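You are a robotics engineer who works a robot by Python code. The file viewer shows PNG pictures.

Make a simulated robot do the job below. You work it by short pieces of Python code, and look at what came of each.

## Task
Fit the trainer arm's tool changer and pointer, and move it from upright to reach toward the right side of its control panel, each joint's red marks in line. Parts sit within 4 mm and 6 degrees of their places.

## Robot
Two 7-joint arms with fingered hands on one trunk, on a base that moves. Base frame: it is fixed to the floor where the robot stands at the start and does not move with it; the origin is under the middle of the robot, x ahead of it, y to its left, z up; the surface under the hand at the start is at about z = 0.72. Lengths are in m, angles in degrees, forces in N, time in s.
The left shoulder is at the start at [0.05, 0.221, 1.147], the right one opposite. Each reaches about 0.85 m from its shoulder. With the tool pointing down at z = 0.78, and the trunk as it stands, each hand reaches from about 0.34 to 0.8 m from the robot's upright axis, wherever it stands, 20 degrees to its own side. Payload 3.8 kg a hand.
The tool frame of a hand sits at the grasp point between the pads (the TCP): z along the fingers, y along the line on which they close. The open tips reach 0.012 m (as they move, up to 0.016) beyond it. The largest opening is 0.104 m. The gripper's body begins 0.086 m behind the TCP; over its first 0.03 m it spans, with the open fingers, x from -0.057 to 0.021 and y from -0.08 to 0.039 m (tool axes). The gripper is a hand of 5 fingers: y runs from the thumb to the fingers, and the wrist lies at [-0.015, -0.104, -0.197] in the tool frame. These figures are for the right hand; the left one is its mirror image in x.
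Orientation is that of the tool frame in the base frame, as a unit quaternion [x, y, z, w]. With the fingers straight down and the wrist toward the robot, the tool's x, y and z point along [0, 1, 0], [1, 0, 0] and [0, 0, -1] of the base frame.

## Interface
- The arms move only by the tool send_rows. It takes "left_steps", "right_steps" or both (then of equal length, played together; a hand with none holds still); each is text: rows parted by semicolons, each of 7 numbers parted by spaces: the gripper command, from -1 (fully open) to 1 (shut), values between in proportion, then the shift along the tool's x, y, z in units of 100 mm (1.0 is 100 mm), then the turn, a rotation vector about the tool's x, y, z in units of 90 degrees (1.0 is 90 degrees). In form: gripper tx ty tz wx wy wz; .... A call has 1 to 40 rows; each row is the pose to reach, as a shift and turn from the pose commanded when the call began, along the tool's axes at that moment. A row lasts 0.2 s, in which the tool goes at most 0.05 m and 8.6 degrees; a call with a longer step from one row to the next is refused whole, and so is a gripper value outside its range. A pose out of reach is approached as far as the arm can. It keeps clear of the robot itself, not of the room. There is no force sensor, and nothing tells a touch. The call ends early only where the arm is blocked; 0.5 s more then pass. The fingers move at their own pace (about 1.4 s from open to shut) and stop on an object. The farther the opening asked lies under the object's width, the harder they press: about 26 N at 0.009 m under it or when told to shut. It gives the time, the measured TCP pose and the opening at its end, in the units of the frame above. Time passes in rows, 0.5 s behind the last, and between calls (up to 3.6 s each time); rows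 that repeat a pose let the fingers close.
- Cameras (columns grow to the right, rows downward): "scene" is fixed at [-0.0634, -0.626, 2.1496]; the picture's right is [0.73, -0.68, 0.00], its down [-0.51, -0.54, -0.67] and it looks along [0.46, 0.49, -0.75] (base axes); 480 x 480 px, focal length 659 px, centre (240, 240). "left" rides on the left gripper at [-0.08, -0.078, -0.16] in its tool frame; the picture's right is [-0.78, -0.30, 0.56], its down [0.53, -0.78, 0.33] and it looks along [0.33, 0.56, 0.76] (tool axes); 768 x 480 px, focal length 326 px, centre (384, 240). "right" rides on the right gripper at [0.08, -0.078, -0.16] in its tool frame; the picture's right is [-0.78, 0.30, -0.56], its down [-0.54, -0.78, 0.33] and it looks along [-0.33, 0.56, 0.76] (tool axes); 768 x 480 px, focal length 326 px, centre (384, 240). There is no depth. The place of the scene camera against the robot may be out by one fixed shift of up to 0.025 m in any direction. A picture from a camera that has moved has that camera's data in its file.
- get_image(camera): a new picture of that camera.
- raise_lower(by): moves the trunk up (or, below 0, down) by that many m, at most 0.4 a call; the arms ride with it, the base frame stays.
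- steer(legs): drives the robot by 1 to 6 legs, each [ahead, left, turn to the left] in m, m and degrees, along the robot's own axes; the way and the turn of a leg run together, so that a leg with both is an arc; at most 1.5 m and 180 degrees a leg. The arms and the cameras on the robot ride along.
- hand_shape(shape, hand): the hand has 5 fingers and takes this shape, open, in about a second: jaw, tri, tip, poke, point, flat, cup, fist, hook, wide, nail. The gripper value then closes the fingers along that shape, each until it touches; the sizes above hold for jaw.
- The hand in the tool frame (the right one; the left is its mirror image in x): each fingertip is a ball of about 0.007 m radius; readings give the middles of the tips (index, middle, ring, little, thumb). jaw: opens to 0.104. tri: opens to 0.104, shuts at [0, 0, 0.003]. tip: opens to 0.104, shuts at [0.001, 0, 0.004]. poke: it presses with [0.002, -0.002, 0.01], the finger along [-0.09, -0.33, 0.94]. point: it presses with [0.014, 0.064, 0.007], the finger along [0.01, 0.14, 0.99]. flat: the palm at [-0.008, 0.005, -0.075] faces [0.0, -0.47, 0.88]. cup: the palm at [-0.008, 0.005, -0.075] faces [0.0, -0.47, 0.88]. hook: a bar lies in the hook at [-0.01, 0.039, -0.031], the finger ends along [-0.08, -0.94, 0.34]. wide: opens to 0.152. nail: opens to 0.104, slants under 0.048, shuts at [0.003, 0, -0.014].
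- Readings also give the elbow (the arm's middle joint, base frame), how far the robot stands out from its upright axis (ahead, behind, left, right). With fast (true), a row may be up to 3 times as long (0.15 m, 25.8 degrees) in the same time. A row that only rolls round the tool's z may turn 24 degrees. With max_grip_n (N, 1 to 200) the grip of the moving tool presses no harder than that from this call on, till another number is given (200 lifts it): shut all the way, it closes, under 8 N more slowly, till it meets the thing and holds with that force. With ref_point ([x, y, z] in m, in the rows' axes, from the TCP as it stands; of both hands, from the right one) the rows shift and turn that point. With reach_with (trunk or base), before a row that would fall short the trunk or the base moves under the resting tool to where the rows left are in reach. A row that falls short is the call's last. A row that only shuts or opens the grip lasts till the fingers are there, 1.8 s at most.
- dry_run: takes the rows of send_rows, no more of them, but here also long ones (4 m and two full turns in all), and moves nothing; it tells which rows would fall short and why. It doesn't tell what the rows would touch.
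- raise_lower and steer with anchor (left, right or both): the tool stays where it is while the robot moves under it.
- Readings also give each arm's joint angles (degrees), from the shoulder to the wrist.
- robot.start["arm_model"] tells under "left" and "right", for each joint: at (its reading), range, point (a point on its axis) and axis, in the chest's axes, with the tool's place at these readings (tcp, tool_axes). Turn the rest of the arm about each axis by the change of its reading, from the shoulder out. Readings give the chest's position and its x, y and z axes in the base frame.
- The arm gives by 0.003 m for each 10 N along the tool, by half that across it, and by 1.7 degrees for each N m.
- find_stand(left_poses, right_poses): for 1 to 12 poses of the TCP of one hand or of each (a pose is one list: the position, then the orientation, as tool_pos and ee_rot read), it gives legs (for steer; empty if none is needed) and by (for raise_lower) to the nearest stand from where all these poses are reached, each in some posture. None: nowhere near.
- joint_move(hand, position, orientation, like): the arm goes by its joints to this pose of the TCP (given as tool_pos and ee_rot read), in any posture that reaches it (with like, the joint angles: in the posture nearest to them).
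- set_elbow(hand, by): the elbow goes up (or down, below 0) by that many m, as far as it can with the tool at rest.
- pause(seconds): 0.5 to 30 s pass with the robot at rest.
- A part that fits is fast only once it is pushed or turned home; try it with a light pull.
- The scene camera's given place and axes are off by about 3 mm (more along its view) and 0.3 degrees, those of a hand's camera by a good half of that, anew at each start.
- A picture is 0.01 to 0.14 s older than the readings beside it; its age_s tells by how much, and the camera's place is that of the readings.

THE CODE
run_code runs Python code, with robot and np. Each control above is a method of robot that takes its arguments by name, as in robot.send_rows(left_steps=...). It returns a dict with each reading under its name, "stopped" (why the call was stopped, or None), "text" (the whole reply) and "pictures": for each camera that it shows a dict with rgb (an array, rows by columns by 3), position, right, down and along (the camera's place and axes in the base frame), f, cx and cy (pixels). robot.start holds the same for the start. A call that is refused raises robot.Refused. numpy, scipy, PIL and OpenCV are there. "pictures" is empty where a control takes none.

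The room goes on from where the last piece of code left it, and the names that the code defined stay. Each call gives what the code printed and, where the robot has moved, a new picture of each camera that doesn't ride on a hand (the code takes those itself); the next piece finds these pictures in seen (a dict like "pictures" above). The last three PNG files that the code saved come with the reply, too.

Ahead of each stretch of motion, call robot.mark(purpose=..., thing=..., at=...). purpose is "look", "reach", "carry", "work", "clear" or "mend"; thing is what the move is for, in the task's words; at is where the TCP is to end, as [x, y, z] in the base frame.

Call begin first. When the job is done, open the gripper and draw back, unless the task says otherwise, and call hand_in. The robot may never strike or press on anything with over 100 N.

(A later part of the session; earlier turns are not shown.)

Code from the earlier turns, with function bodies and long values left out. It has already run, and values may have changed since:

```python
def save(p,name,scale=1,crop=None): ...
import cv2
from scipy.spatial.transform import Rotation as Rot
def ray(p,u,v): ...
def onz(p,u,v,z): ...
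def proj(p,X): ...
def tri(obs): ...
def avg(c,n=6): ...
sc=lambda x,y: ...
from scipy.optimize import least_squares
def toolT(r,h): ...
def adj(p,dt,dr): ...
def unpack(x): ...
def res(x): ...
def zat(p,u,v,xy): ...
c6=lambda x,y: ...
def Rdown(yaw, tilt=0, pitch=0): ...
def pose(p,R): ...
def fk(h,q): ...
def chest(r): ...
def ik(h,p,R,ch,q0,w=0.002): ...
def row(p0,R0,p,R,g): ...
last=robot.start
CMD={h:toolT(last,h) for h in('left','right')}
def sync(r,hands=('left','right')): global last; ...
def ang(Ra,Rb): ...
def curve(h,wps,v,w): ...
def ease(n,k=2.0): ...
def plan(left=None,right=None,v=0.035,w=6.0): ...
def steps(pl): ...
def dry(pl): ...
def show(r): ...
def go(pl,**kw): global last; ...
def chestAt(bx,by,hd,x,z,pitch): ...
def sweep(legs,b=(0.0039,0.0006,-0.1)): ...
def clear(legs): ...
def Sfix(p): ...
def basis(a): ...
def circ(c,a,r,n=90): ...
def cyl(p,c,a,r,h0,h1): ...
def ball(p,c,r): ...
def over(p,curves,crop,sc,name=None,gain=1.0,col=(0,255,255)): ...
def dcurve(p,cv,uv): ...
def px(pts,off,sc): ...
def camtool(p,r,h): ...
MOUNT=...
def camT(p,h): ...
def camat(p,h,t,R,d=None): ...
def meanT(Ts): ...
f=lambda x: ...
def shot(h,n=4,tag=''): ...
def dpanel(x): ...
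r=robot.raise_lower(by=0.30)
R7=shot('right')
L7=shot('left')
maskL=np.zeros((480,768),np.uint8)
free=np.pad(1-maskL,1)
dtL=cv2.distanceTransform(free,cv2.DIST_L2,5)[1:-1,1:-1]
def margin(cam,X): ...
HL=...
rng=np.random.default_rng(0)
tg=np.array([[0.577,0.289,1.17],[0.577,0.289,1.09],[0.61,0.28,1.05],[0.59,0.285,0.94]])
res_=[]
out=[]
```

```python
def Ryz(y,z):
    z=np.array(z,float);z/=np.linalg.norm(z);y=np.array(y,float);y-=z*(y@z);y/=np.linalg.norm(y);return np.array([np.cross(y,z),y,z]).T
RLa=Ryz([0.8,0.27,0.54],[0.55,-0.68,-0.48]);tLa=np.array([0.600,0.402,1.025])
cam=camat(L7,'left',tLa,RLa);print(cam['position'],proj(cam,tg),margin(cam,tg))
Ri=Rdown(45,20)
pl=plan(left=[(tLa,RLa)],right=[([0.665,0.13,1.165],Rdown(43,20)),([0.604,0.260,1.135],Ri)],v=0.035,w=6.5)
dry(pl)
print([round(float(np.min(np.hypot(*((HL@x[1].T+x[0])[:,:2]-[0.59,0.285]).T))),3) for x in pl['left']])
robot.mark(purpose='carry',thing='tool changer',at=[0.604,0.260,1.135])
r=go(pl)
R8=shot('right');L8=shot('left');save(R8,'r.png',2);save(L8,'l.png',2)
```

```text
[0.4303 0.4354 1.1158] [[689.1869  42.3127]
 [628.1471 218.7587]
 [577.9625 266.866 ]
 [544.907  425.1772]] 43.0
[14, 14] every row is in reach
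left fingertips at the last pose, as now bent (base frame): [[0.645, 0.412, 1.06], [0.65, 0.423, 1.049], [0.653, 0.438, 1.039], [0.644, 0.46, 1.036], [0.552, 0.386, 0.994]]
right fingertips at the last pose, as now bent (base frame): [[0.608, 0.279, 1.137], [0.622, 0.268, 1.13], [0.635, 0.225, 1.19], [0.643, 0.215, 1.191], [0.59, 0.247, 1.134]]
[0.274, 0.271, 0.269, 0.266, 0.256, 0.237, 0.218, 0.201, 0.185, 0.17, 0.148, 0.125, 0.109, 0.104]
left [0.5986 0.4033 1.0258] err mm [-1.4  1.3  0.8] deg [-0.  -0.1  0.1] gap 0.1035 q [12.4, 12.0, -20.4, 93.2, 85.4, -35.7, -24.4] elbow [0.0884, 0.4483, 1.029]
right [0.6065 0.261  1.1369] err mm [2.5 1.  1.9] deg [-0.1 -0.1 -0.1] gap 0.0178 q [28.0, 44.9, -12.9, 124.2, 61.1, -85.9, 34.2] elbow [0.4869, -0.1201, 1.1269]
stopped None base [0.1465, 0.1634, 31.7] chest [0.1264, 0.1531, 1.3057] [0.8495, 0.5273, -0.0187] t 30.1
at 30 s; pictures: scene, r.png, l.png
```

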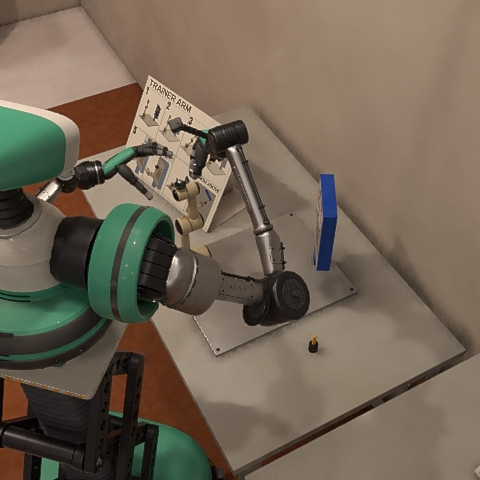

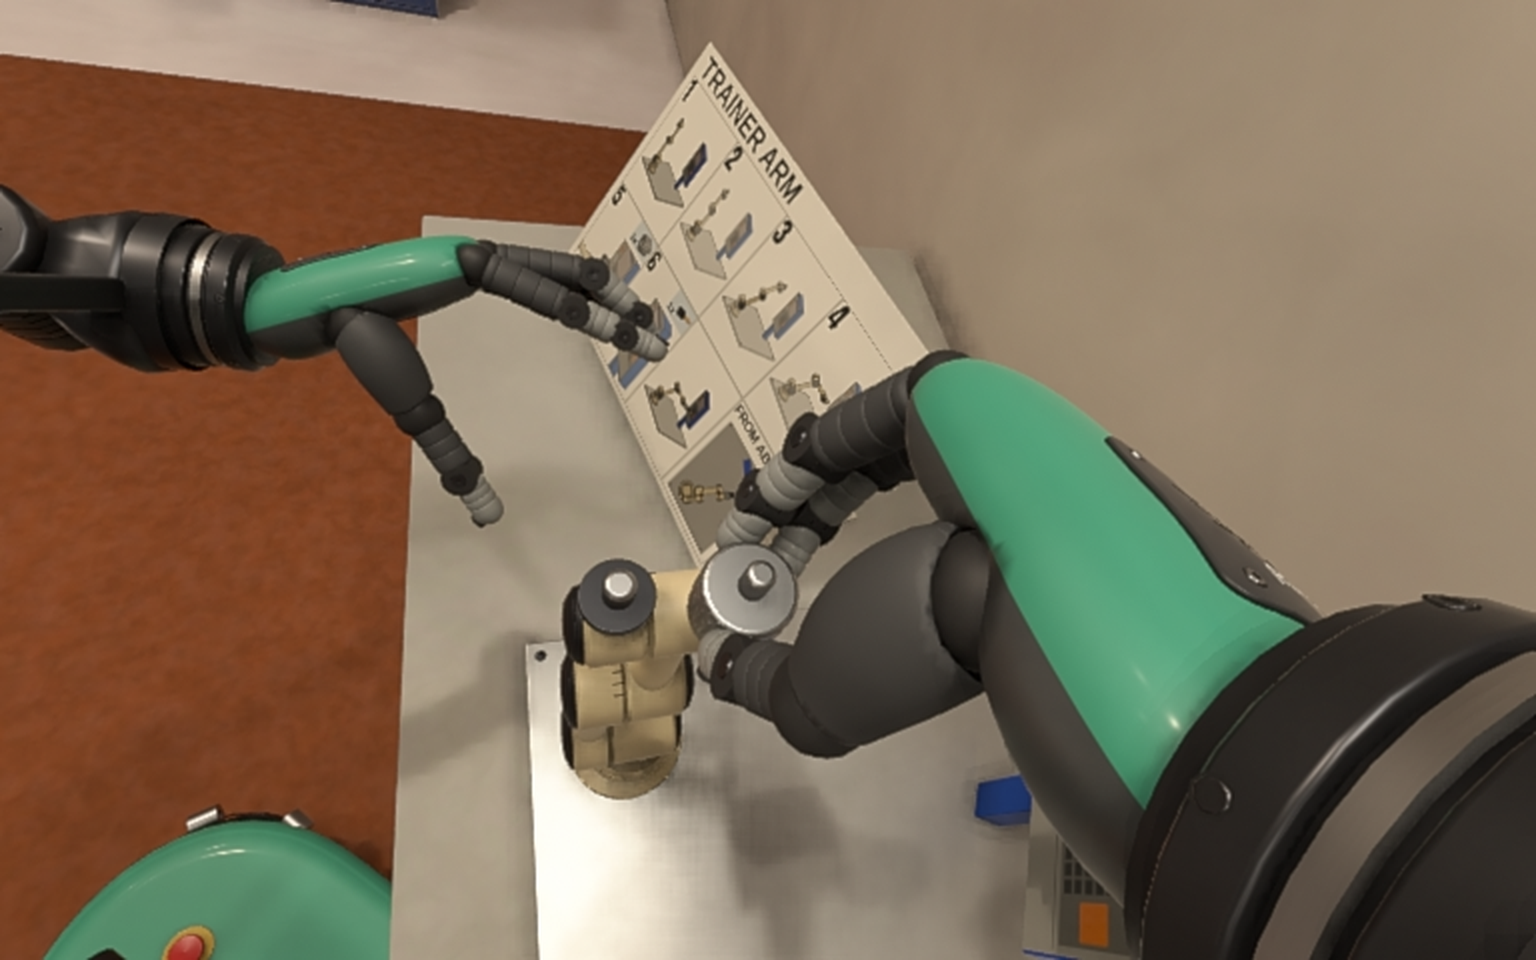

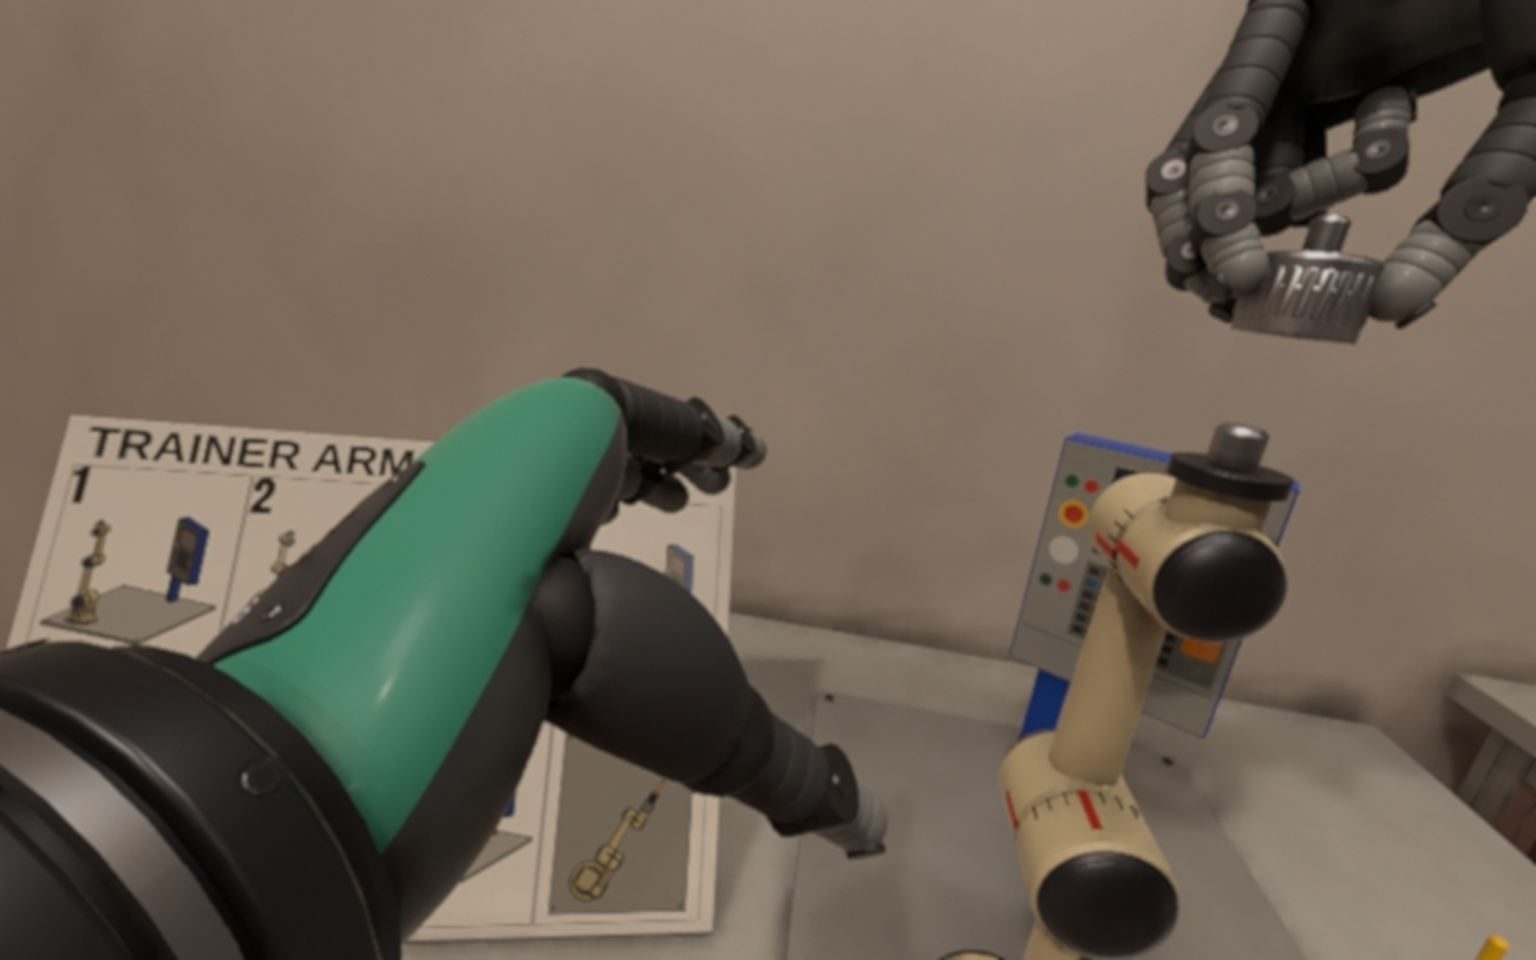

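```python
over(L8,[],(570,90,720,270),7,'a.png',1.4)
over(R8,[],(270,255,410,345),10,'b.png',1.1)
over(L8,[],(480,220,660,480),5,'c.png',1.4)
```

```text
at 30 s; pictures: a.png, b.png, c.png
```

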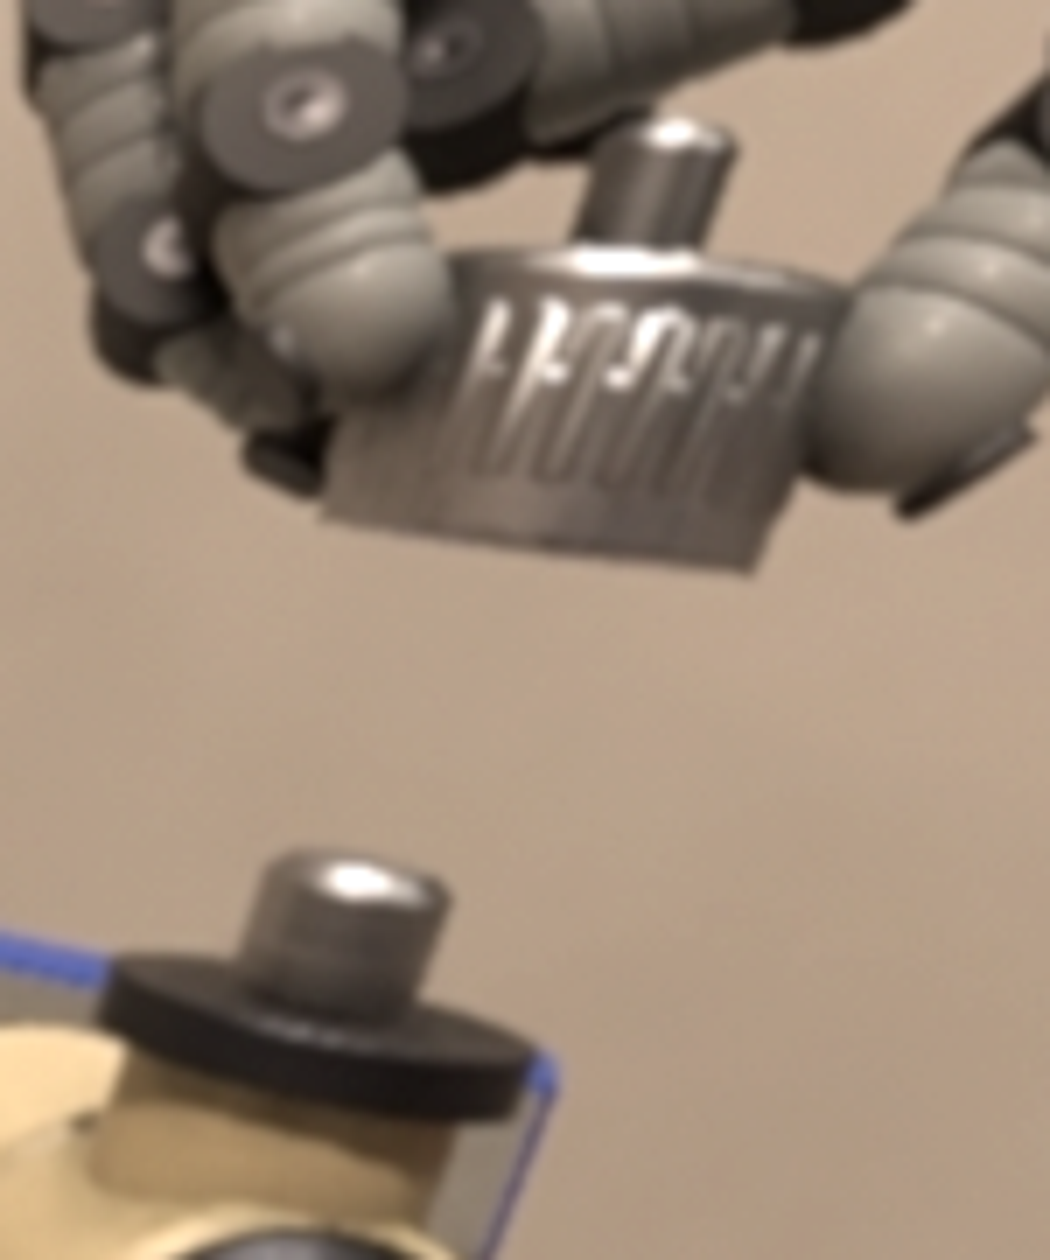

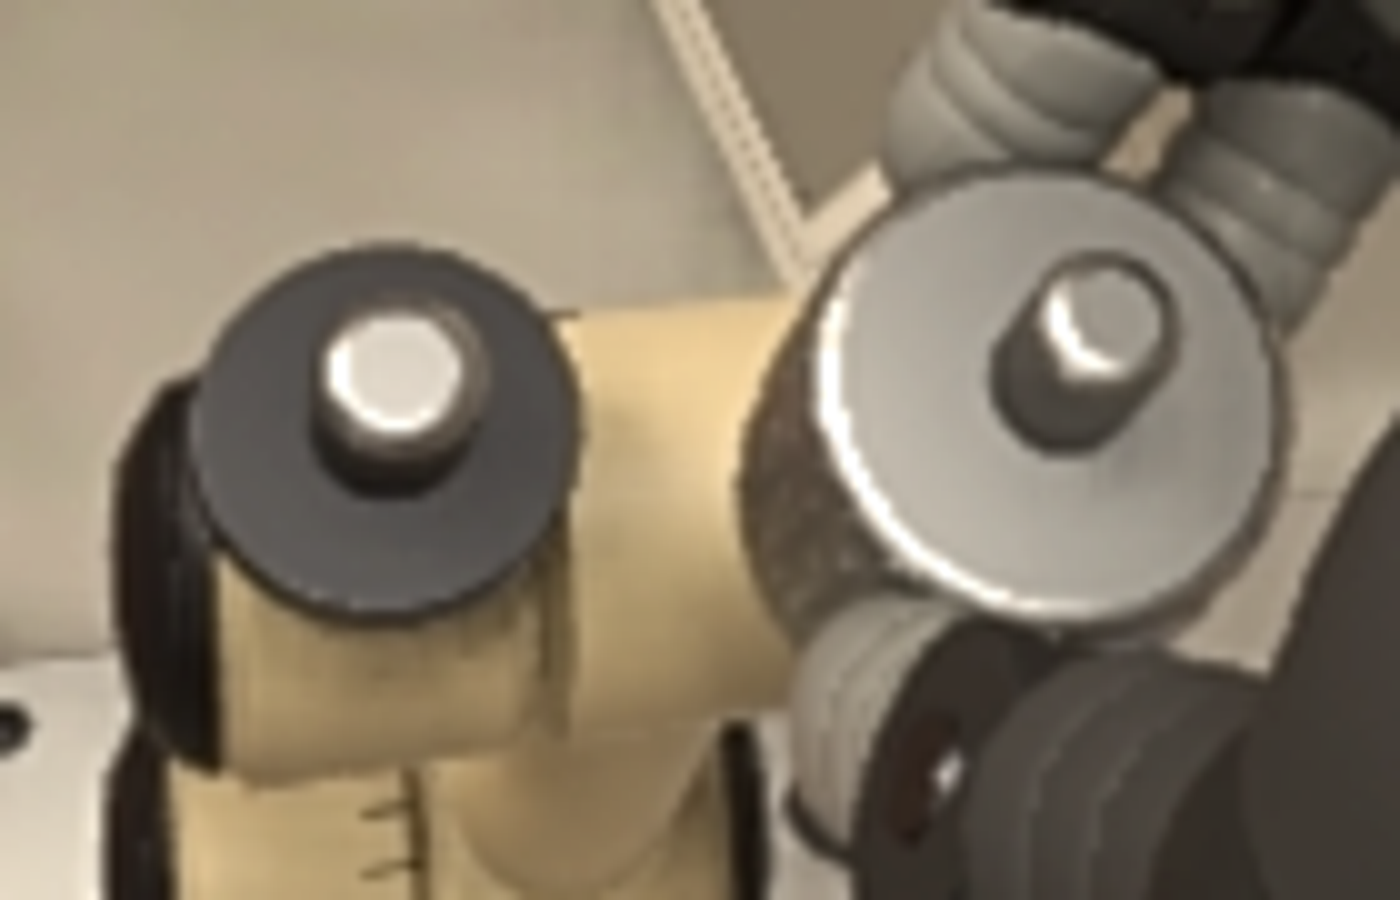

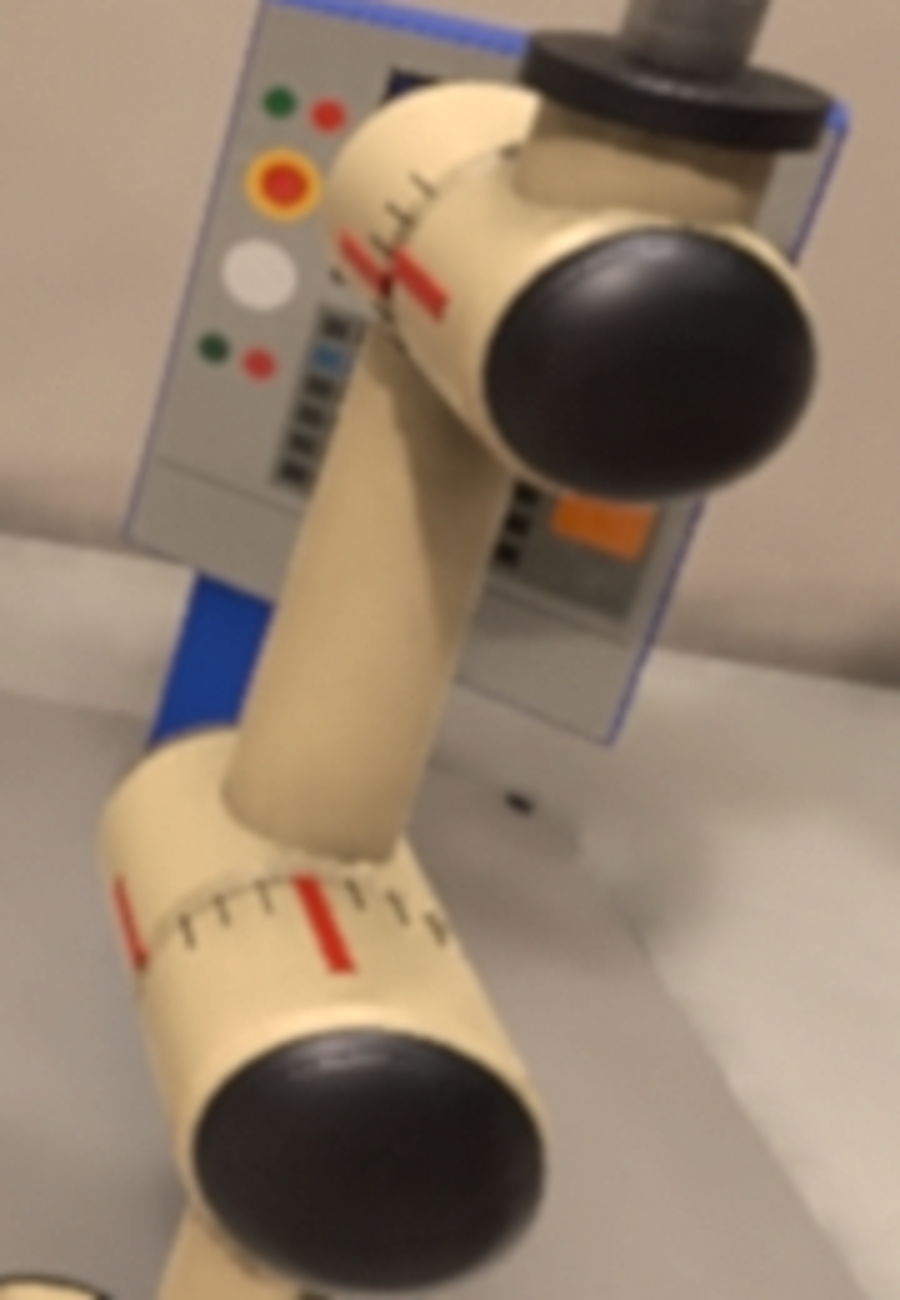

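```python
from scipy import ndimage as ndi
from scipy.spatial import ConvexHull
def refine(p,uv,rng_=1.3,sig=0.7):
    im=p['rgb'].astype(float)
    gx=np.stack([ndi.gaussian_filter(im[...,c],sig,order=(0,1)) for c in range(3)],-1);gy=np.stack([ndi.gaussian_filter(im[...,c],sig,order=(1,0)) for c in range(3)],-1)
    mag=np.sqrt((gx**2+gy**2).sum(-1));out=[]
    for u,v in uv:
        i,j=int(v),int(u);a=gx[i-1:i+2,j-1:j+2].ravel();b=gy[i-1:i+2,j-1:j+2].ravel()
        w,V=np.linalg.eigh([[a@a,a@b],[a@b,b@b]]);n=V[:,1]
        s=np.linspace(-rng_,rng_,53);m=ndi.map_coordinates(mag,[v-0.5+s*n[1],u-0.5+s*n[0]],order=3)
        k=np.argmax(m);out.append(np.array([u,v])+(s[k]*n if 0<k<52 else 0))
    return np.array(out)
def solid(c,a,prof,n=72):
    a=np.array(a,float);a/=np.linalg.norm(a)
    return np.vstack([circ(np.array(c)+a*h,a,r,n)[:-1] for h,r in prof])
def dhull(p,X,uv):
    H=ConvexHull(proj(p,X));return (uv@H.equations[:,:2].T+H.equations[:,2]).max(1)
def hullc(p,X):
    H=ConvexHull(proj(p,X));return X[np.r_[H.vertices,H.vertices[0]]]
def rp(p,pts,off,sc): return refine(p,px(pts,off,sc))
oL=((570,90),7);oR=((270,255),10)
E8={('L','cb'):rp(L8,[(360,524),(450,534),(540,545),(640,558),(720,568),(328,490),(765,548),(780,512),(795,480),(480,251),(540,248),(760,264),(820,280)],*oL),
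('L','cp'):rp(L8,[(578,225),(590,185),(708,232),(728,185),(680,115)],*oL),
('L','fp'):rp(L8,[(243,935),(255,898),(422,990),(440,935),(330,847),(400,858)],*oL),
('L','fd'):rp(L8,[(150,955),(200,957),(450,1012),(500,1035),(101,1000),(526,1090),(160,1062),(300,1103),(400,1119),(470,1124)],*oL),
('R','fd'):rp(R8,[(390,242),(290,268),(230,322),(500,275),(560,340),(582,420),(380,630),(290,605),(240,568),(480,600)],*oR),
('R','fp'):rp(R8,[(400,292),(487,365),(460,312),(390,500),(325,465),(455,465),(312,420)],*oR),
('R','cb'):rp(R8,[(1040,165),(940,182),(860,240),(1140,185),(1220,250),(1292,420),(738,480),(750,570),(785,630),(755,400),(1255,545)],*oR),
('R','cp'):rp(R8,[(1105,252),(1180,320),(1165,275),(992,375),(1010,430),(1060,455),(1120,425)],*oR)}
def models(x):
    F=x[0:3];aF=np.array([x[3],x[4],1]);Cc=x[5:8];aC=np.array([x[8],x[9],1])
    rf,tf,rpn,hp,rc,hc,rq,hq=x[10:18]
    return {'fd':solid(F,aF,[(0,rf),(-tf,rf)]),'fp':solid(F,aF,[(0,rpn),(hp-0.001,rpn),(hp,rpn-0.001)]),
     'cb':solid(Cc,aC,[(0,rc),(hc-0.001,rc),(hc,rc-0.001)]),'cp':solid(Cc,aC,[(hc,rq),(hc+hq-0.001,rq),(hc+hq,rq-0.001)])}
def f8(x):
    M=models(x);cams={'R':R8,'L':adj(L8,x[18:21],x[21:24])}
    return np.concatenate([dhull(cams[c],M[k],uv)/0.3 for (c,k),uv in E8.items()]+[x[18:21]/0.002,x[21:24]/0.005,x[3:5]/0.02])
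x0=np.r_[0.577,0.289,1.082,0,0,0.606,0.26,1.12,0,0,0.014,0.004,0.006,0.011,0.015,0.02,0.0045,0.01,np.zeros(6)]
def lsq(f,x0,eps=2e-5):
    x0=np.array(x0,float)
    def J(x):
        return np.array([(f(x+eps*e)-f(x-eps*e))/(2*eps) for e in np.eye(len(x))]).T
    s=least_squares(f,x0,jac=J,x_scale='jac',loss='soft_l1',f_scale=1.5,max_nfev=60)
    s.sd=np.sqrt(np.diag(np.linalg.pinv(s.jac.T@s.jac)));return s
s8=lsq(f8,x0);x8=s8.x
print('flange',x8[:5],'changer',x8[5:10],'\ndims',x8[10:18],'\nLadj',x8[18:],'rms',np.sqrt(np.mean(s8.fun**2)));print(s8.sd[:10])
M=models(x8);L8a=adj(L8,x8[18:21],x8[21:24])
over(L8a,[hullc(L8a,m) for m in M.values()],(570,90,720,270),6,'a.png',1.4)
over(R8,[hullc(R8,m) for m in M.values()],(270,255,410,345),9,'b.png',1.1)
t,R=R8['T'];print('changer in tool',R.T@(x8[5:8]-t),'TCP',t,'cmd',CMD['right'][0])
```

```text
flange [ 0.5811  0.2915  1.0821  0.0078 -0.0053] changer [ 0.6058  0.2622  1.117   0.0291 -0.0293] 
dims [0.0138 0.005  0.0059 0.0113 0.0148 0.0216 0.0043 0.0112] 
Ladj [ 0.0018  0.0014  0.0006 -0.0007  0.0008  0.0011] rms 1.2047051914126579
[0.0004 0.0006 0.0018 0.0103 0.0097 0.0006 0.0004 0.0017 0.0066 0.0064]
changer in tool [-0.005  -0.0001  0.0185] TCP [0.607  0.2612 1.1361] cmd [0.604 0.26  1.135]
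at 30 s; pictures: a.png, b.png
```

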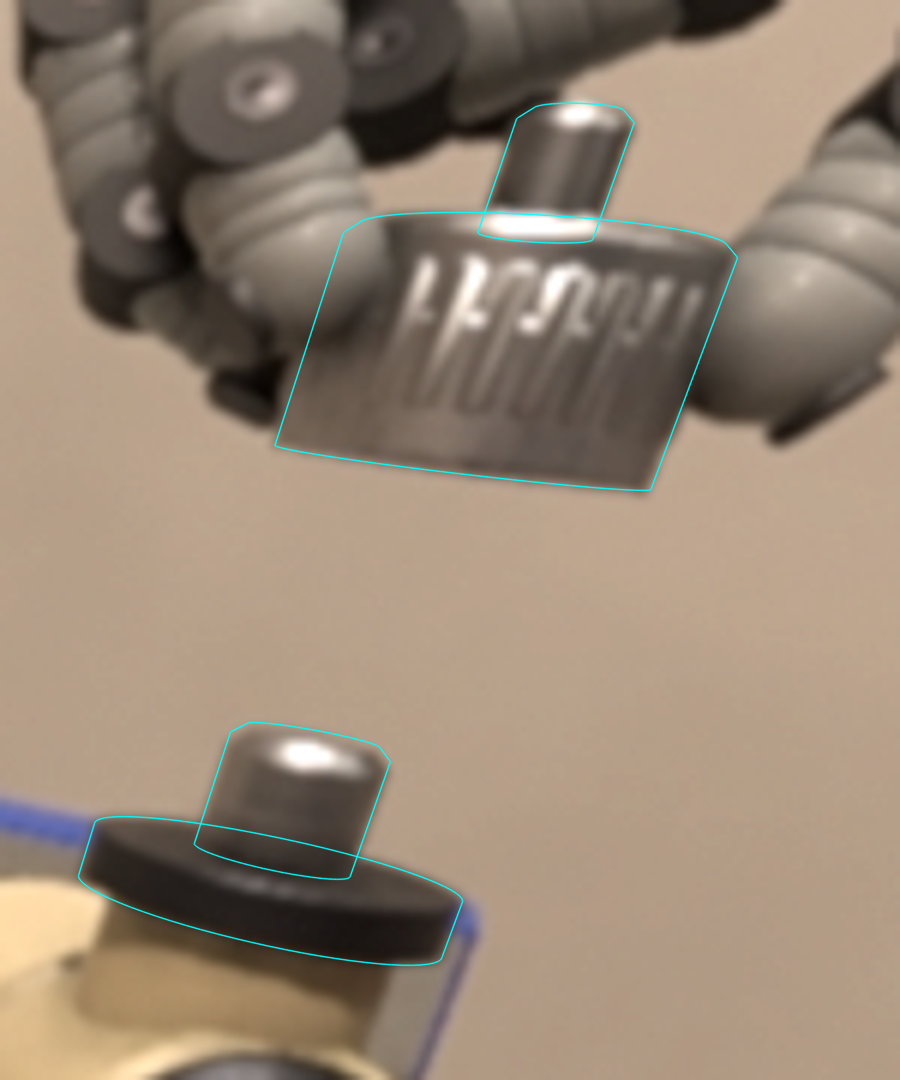

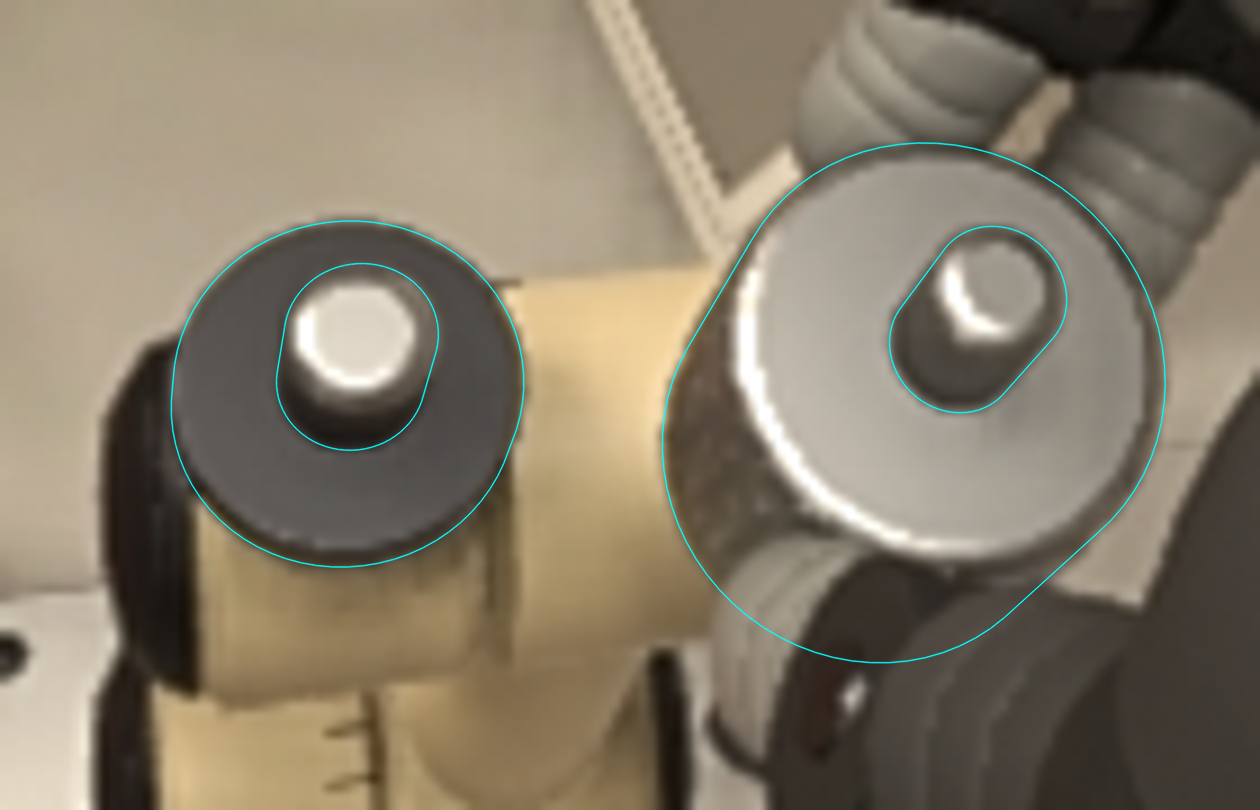

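```python
CMD['right']=(R8['T'][0],meanT([R8['T'],CMD['right']])[1])
def unit(a): a=np.array(a,float);return a/np.linalg.norm(a)
def rot_to(a,b):
    a=unit(a);b=unit(b);v=np.cross(a,b);s=np.linalg.norm(v)
    return np.eye(3) if s<1e-9 else Rot.from_rotvec(v/s*np.arctan2(s,a@b)).as_matrix()
F=x8[:3].copy();dims=x8[10:18].copy()
def place(Cc,aC,target,aT=(0,0,1)):
    t,R=CMD['right'];Q=rot_to(aC,aT);return np.array(target)+Q@(t-Cc),Q@R
tH,RH=place(x8[5:8],[x8[8],x8[9],1],F+[0,0,dims[3]+0.003])
robot.mark(purpose='carry',thing='tool changer',at=list(tH))
pl=plan(right=[(tH+[0.004,-0.005,0.012],RH),(tH,RH)],v=0.012)
r=go(pl)
R9=shot('right');L9=shot('left')
L9a=dict(L8a);L9a['rgb']=L9['rgb']
x9=x8.copy();x9[5:8]=F+[0,0,dims[3]+0.003];x9[8:10]=0
M=models(x9)
print(np.abs(L9['rgb'].astype(float)-L8['rgb'])[300:400,520:600].mean())
over(L9a,[hullc(L9a,m) for m in M.values()],(560,130,700,270),8,'a.png',1.4)
R9a=camat(R9,'right',*CMD['right'])
over(R9a,[hullc(R9a,m) for m in M.values()],(310,255,410,355),9,'b.png',1.1)
```

```text
left [0.5985 0.4035 1.0258] err mm [-1.5  1.5  0.8] deg [ 0.  -0.   0.1] gap 0.1035 q [12.4, 12.0, -20.4, 93.2, 85.4, -35.8, -24.3] elbow [0.0884, 0.4483, 1.029]
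right [0.5814 0.2894 1.1158] err mm [-0.3 -1.6  0.2] deg [-0.1  0.   0.1] gap 0.0177 q [29.6, 41.7, -20.8, 126.5, 53.1, -86.1, 38.7] elbow [0.4875, -0.103, 1.1202]
stopped None base [0.1465, 0.1634, 31.7] chest [0.1264, 0.1531, 1.3057] [0.8495, 0.5272, -0.0187] t 31.5
4.633541666666667
at 32 s; pictures: scene, a.png, b.png
```

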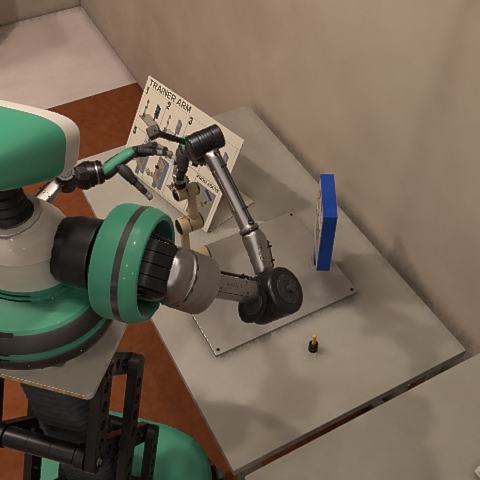

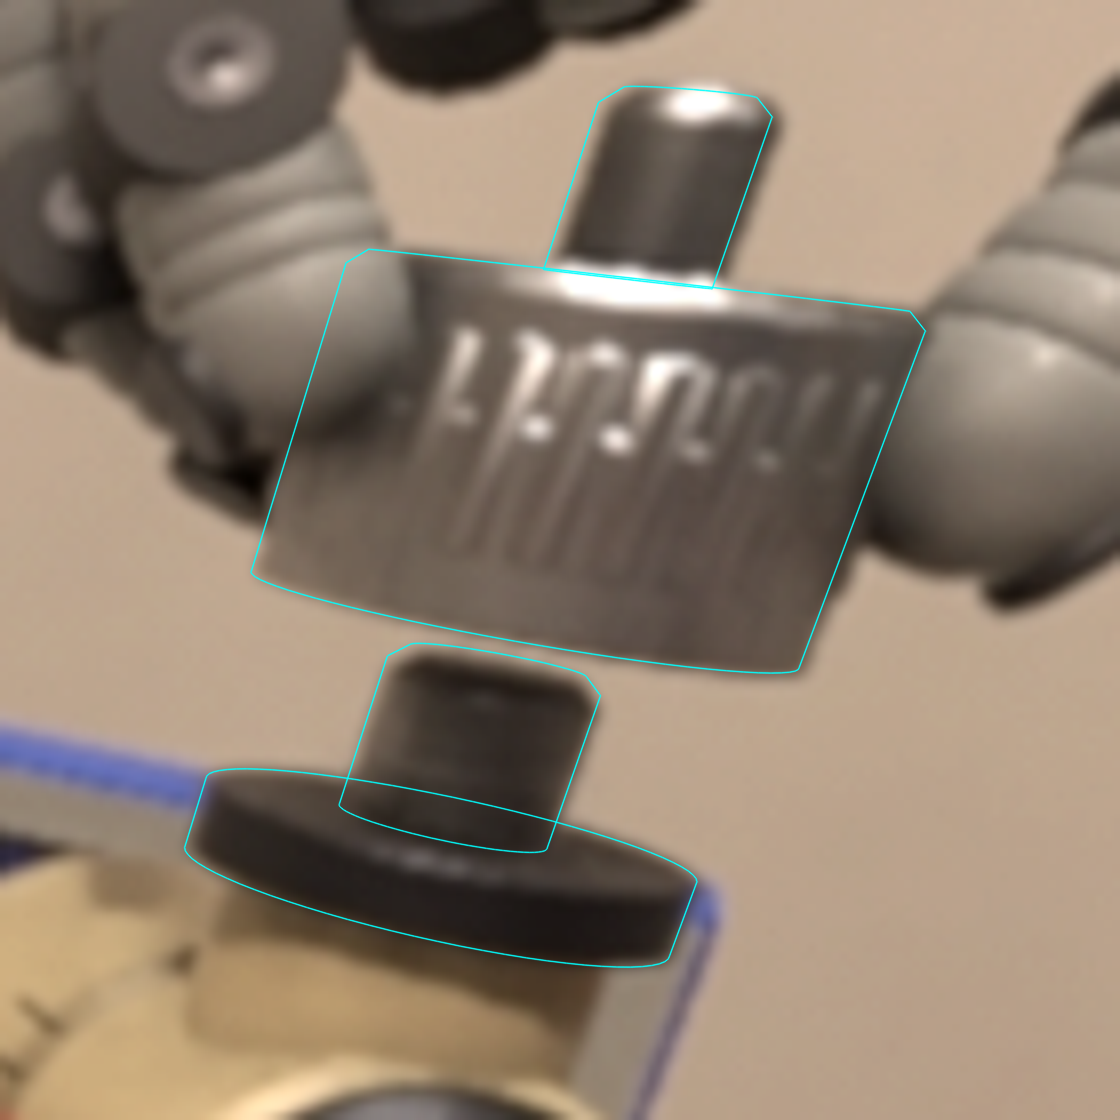

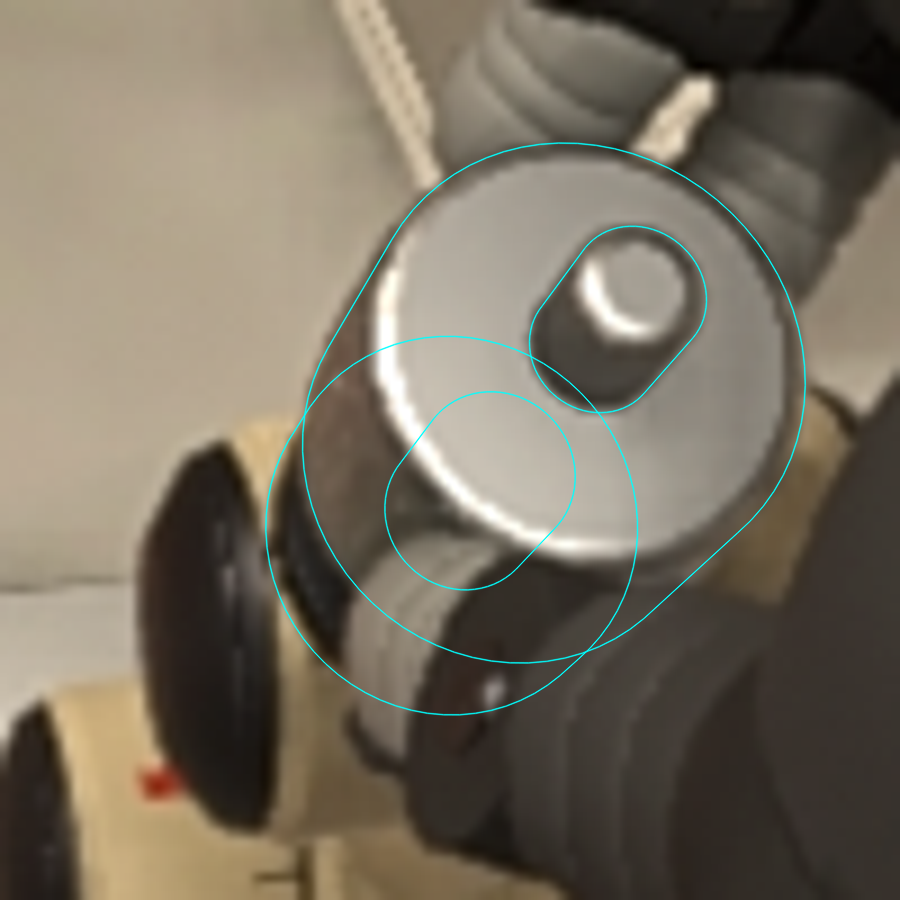

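```python
oL=((560,130),8);oR=((310,255),9)
E9={('L','cb'):rp(L9,[(300,592),(400,618),(520,642),(640,662),(740,672),(262,545),(812,640),(845,585),(430,258),(500,266),(780,296),(880,310)],*oL),
('L','cp'):rp(L9,[(562,240),(590,155),(728,255),(762,160),(640,88),(740,95)],*oL),
('L','fp'):rp(L9,[(358,760),(380,700),(566,800),(588,735),(440,652),(540,668)],*oL),
('L','fd'):rp(L9,[(250,771),(310,776),(600,838),(660,860),(196,820),(685,920),(260,897),(400,938),(520,960),(610,967)],*oL),
('R','fd'):rp(R9,[(286,480),(279,530),(288,590),(315,640),(335,660)],*oR),
('R','cb'):rp(R9,[(565,148),(480,168),(410,225),(660,168),(740,230),(805,400),(335,345),(770,505)],*oR),
('R','cp'):rp(R9,[(630,230),(705,295),(685,245),(532,340),(545,388),(595,410),(650,385)],*oR)}
def fitrel(E,cams,x0,models,free,prior):
    def f(z):
        x=x0.copy();x[free]=z[:len(free)];d=z[len(free):]
        M=models(x);cs={'R':cams['R'],'L':adj(cams['L'],d[:3],d[3:6])}
        return np.concatenate([dhull(cs[c],M[k],uv)/0.3 for (c,k),uv in E.items()]+[d[:3]/0.001,d[3:6]/0.002,(z[:len(free)]-x0[free])/prior])
    s=lsq(f,np.r_[x0[free],np.zeros(6)]);x=x0.copy();x[free]=s.x[:len(free)]
    return x,adj(cams['L'],s.x[-6:-3],s.x[-3:]),s
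x9b,L9b,s=fitrel(E9,{'R':R9a,'L':L9a},x9,models,[0,1,2,5,6,7,8,9],np.array([.003,.003,.003,.001,.001,.001,.02,.02]))
print(x9b[:3],x9b[5:10],'rel mm',(x9b[:3]-x9b[5:8])*1000,np.sqrt(np.mean(s.fun**2)))
M=models(x9b);over(R9a,[hullc(R9a,m) for m in M.values()],(310,255,410,355),9,'b.png',1.3)
```

```text
[0.5818 0.2914 1.0816] [ 0.5812  0.2916  1.0961 -0.0011 -0.0024] rel mm [  0.5266  -0.1694 -14.4273] 1.5815427378407714
at 32 s; pictures: b.png
```

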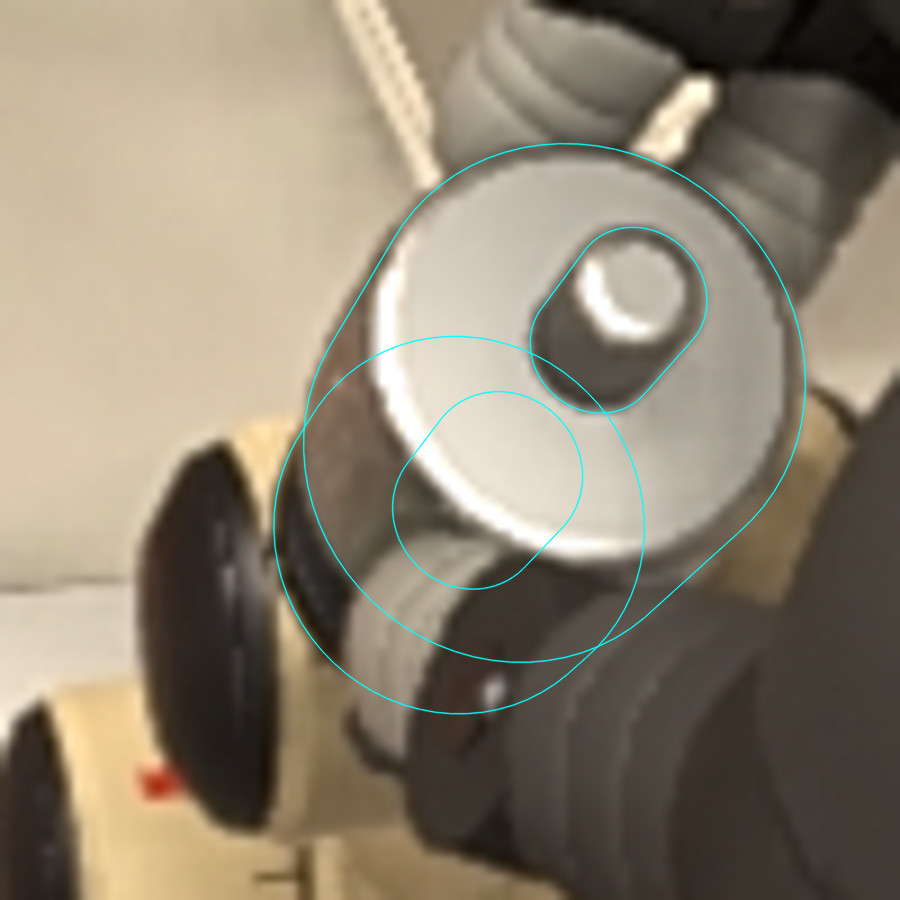

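```python
t,R=CMD['right'];t1=t+[0.0006,-0.0002,-0.002];tS=t+[0.0006,-0.0002,-0.0144]
robot.mark(purpose='work',thing='tool changer',at=list(tS))
pl=plan(right=[(t1,R),(tS+[0,0,-0.0025],R)],v=0.003)
r=go(pl);print(r['right_fingertips'])
R10=shot('right');L10=shot('left')
L10a=dict(L9b);L10a['rgb']=L10['rgb']
x=x9b.copy();x[5:8]=x[:3];M=models(x)
over(L10a,[hullc(L10a,m) for m in M.values()],(550,150,690,300),8,'a.png',1.4)
```

```text
left [0.5967 0.4027 1.0276] err mm [-3.3  0.7  2.6] deg [ 0.1 -0.1  0.1] gap 0.1035 q [12.4, 12.0, -20.3, 93.2, 85.4, -35.8, -24.3] elbow [0.0884, 0.4483, 1.029]
right [0.5799 0.2899 1.1014] err mm [-2.4 -0.9  2.7] deg [0.2 0.  0.2] gap 0.0177 q [27.3, 42.0, -21.1, 126.2, 51.8, -83.7, 38.0] elbow [0.484, -0.1062, 1.1144]
stopped None base [0.1465, 0.1634, 31.7] chest [0.1262, 0.1531, 1.3059] [0.8495, 0.5272, -0.0181] t 33.1
[[0.009, 0.0149, 0.0042], [-0.0091, 0.0162, 0.0033], [-0.0244, -0.0039, -0.0664], [-0.0369, -0.0052, -0.0709], [0.0009, -0.0198, 0.0033]]
at 33 s; pictures: scene, a.png
```

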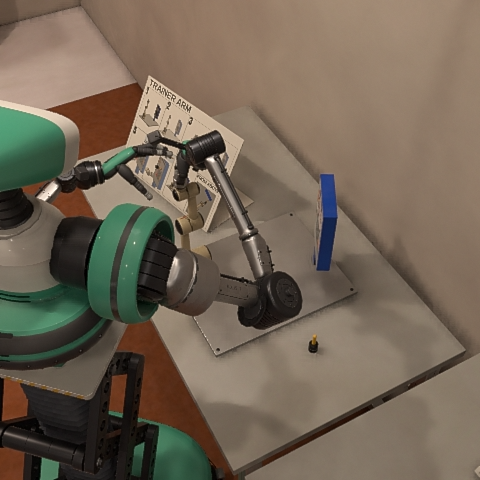

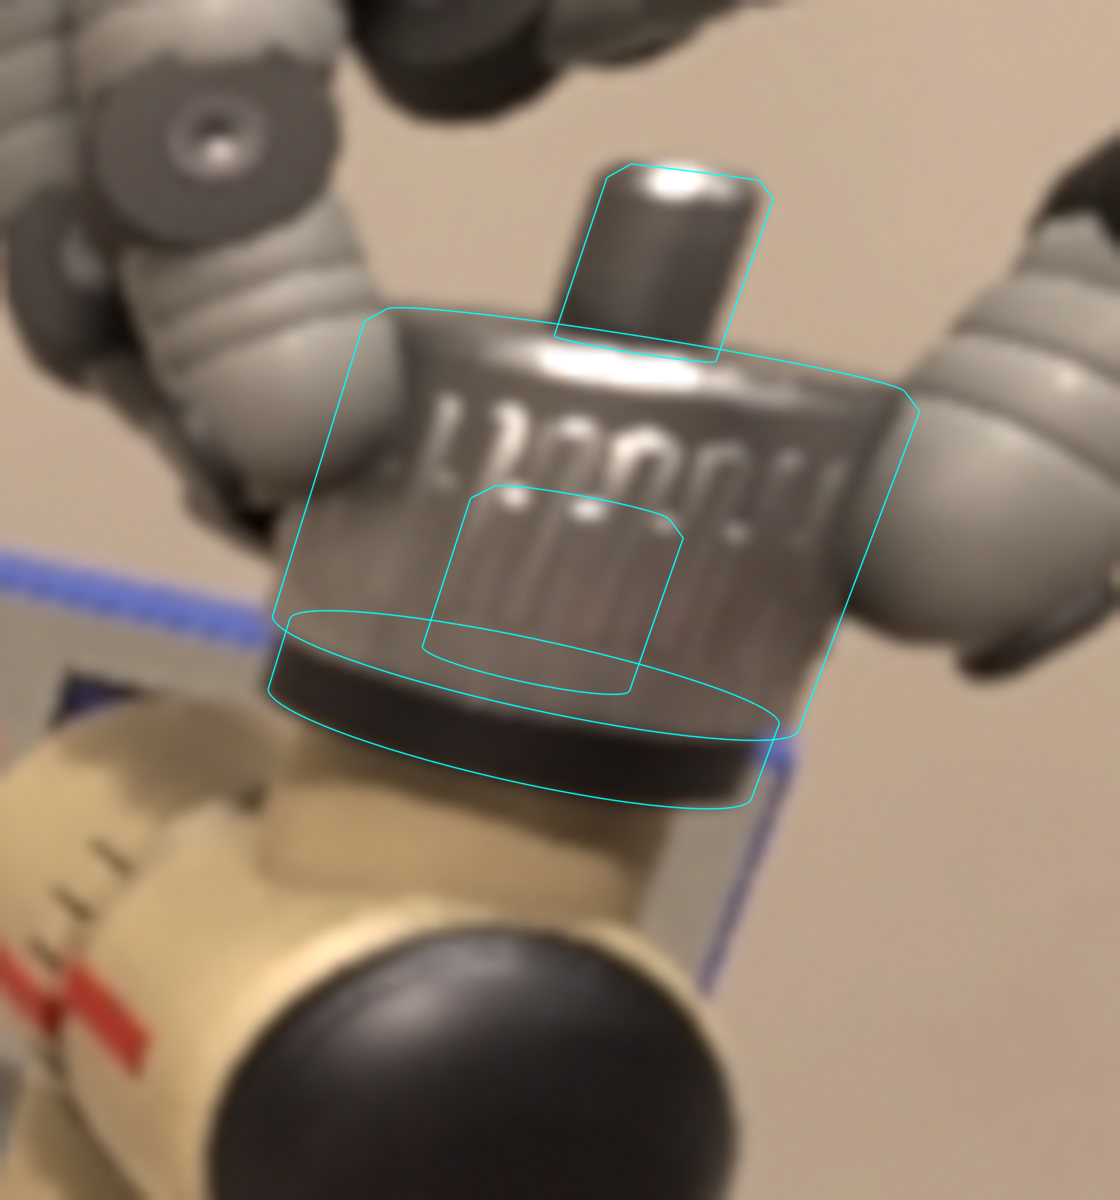

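```python
robot.mark(purpose='work',thing='tool changer',at=list(tS))
t,R=CMD['right']
pl={'right':[(tS+[0,0,dz],R,1.0) for dz in(-0.0045,-0.006,-0.006,-0.003,0.0,0.0022)]}
r=go(pl);print(r['right_fingertips'])
R11=shot('right');L11=shot('left')
L11a=dict(L9b);L11a['rgb']=L11['rgb']
over(L11a,[hullc(L11a,m) for m in M.values()],(550,150,690,300),8,'a.png',1.4)
```

```text
left [0.5973 0.4033 1.0262] err mm [-2.7  1.3  1.2] deg [ 0.1 -0.1  0.1] gap 0.1035 q [12.4, 12.0, -20.4, 93.3, 85.3, -35.8, -24.3] elbow [0.0884, 0.4483, 1.029]
right [0.5798 0.2899 1.1019] err mm [-2.5 -0.9 -1.5] deg [-0.2  0.2 -0. ] gap 0.0173 q [27.6, 42.0, -21.2, 126.3, 51.9, -84.2, 38.1] elbow [0.4794, -0.1087, 1.1152]
stopped None base [0.1465, 0.1634, 31.7] chest [0.1269, 0.1541, 1.3052] [0.8495, 0.5272, -0.0189] t 34.8
[[0.009, 0.0149, 0.0042], [-0.0091, 0.0162, 0.0033], [-0.0244, -0.0039, -0.0664], [-0.0369, -0.0052, -0.0709], [0.0009, -0.0198, 0.0033]]
at 35 s; pictures: scene, a.png
```

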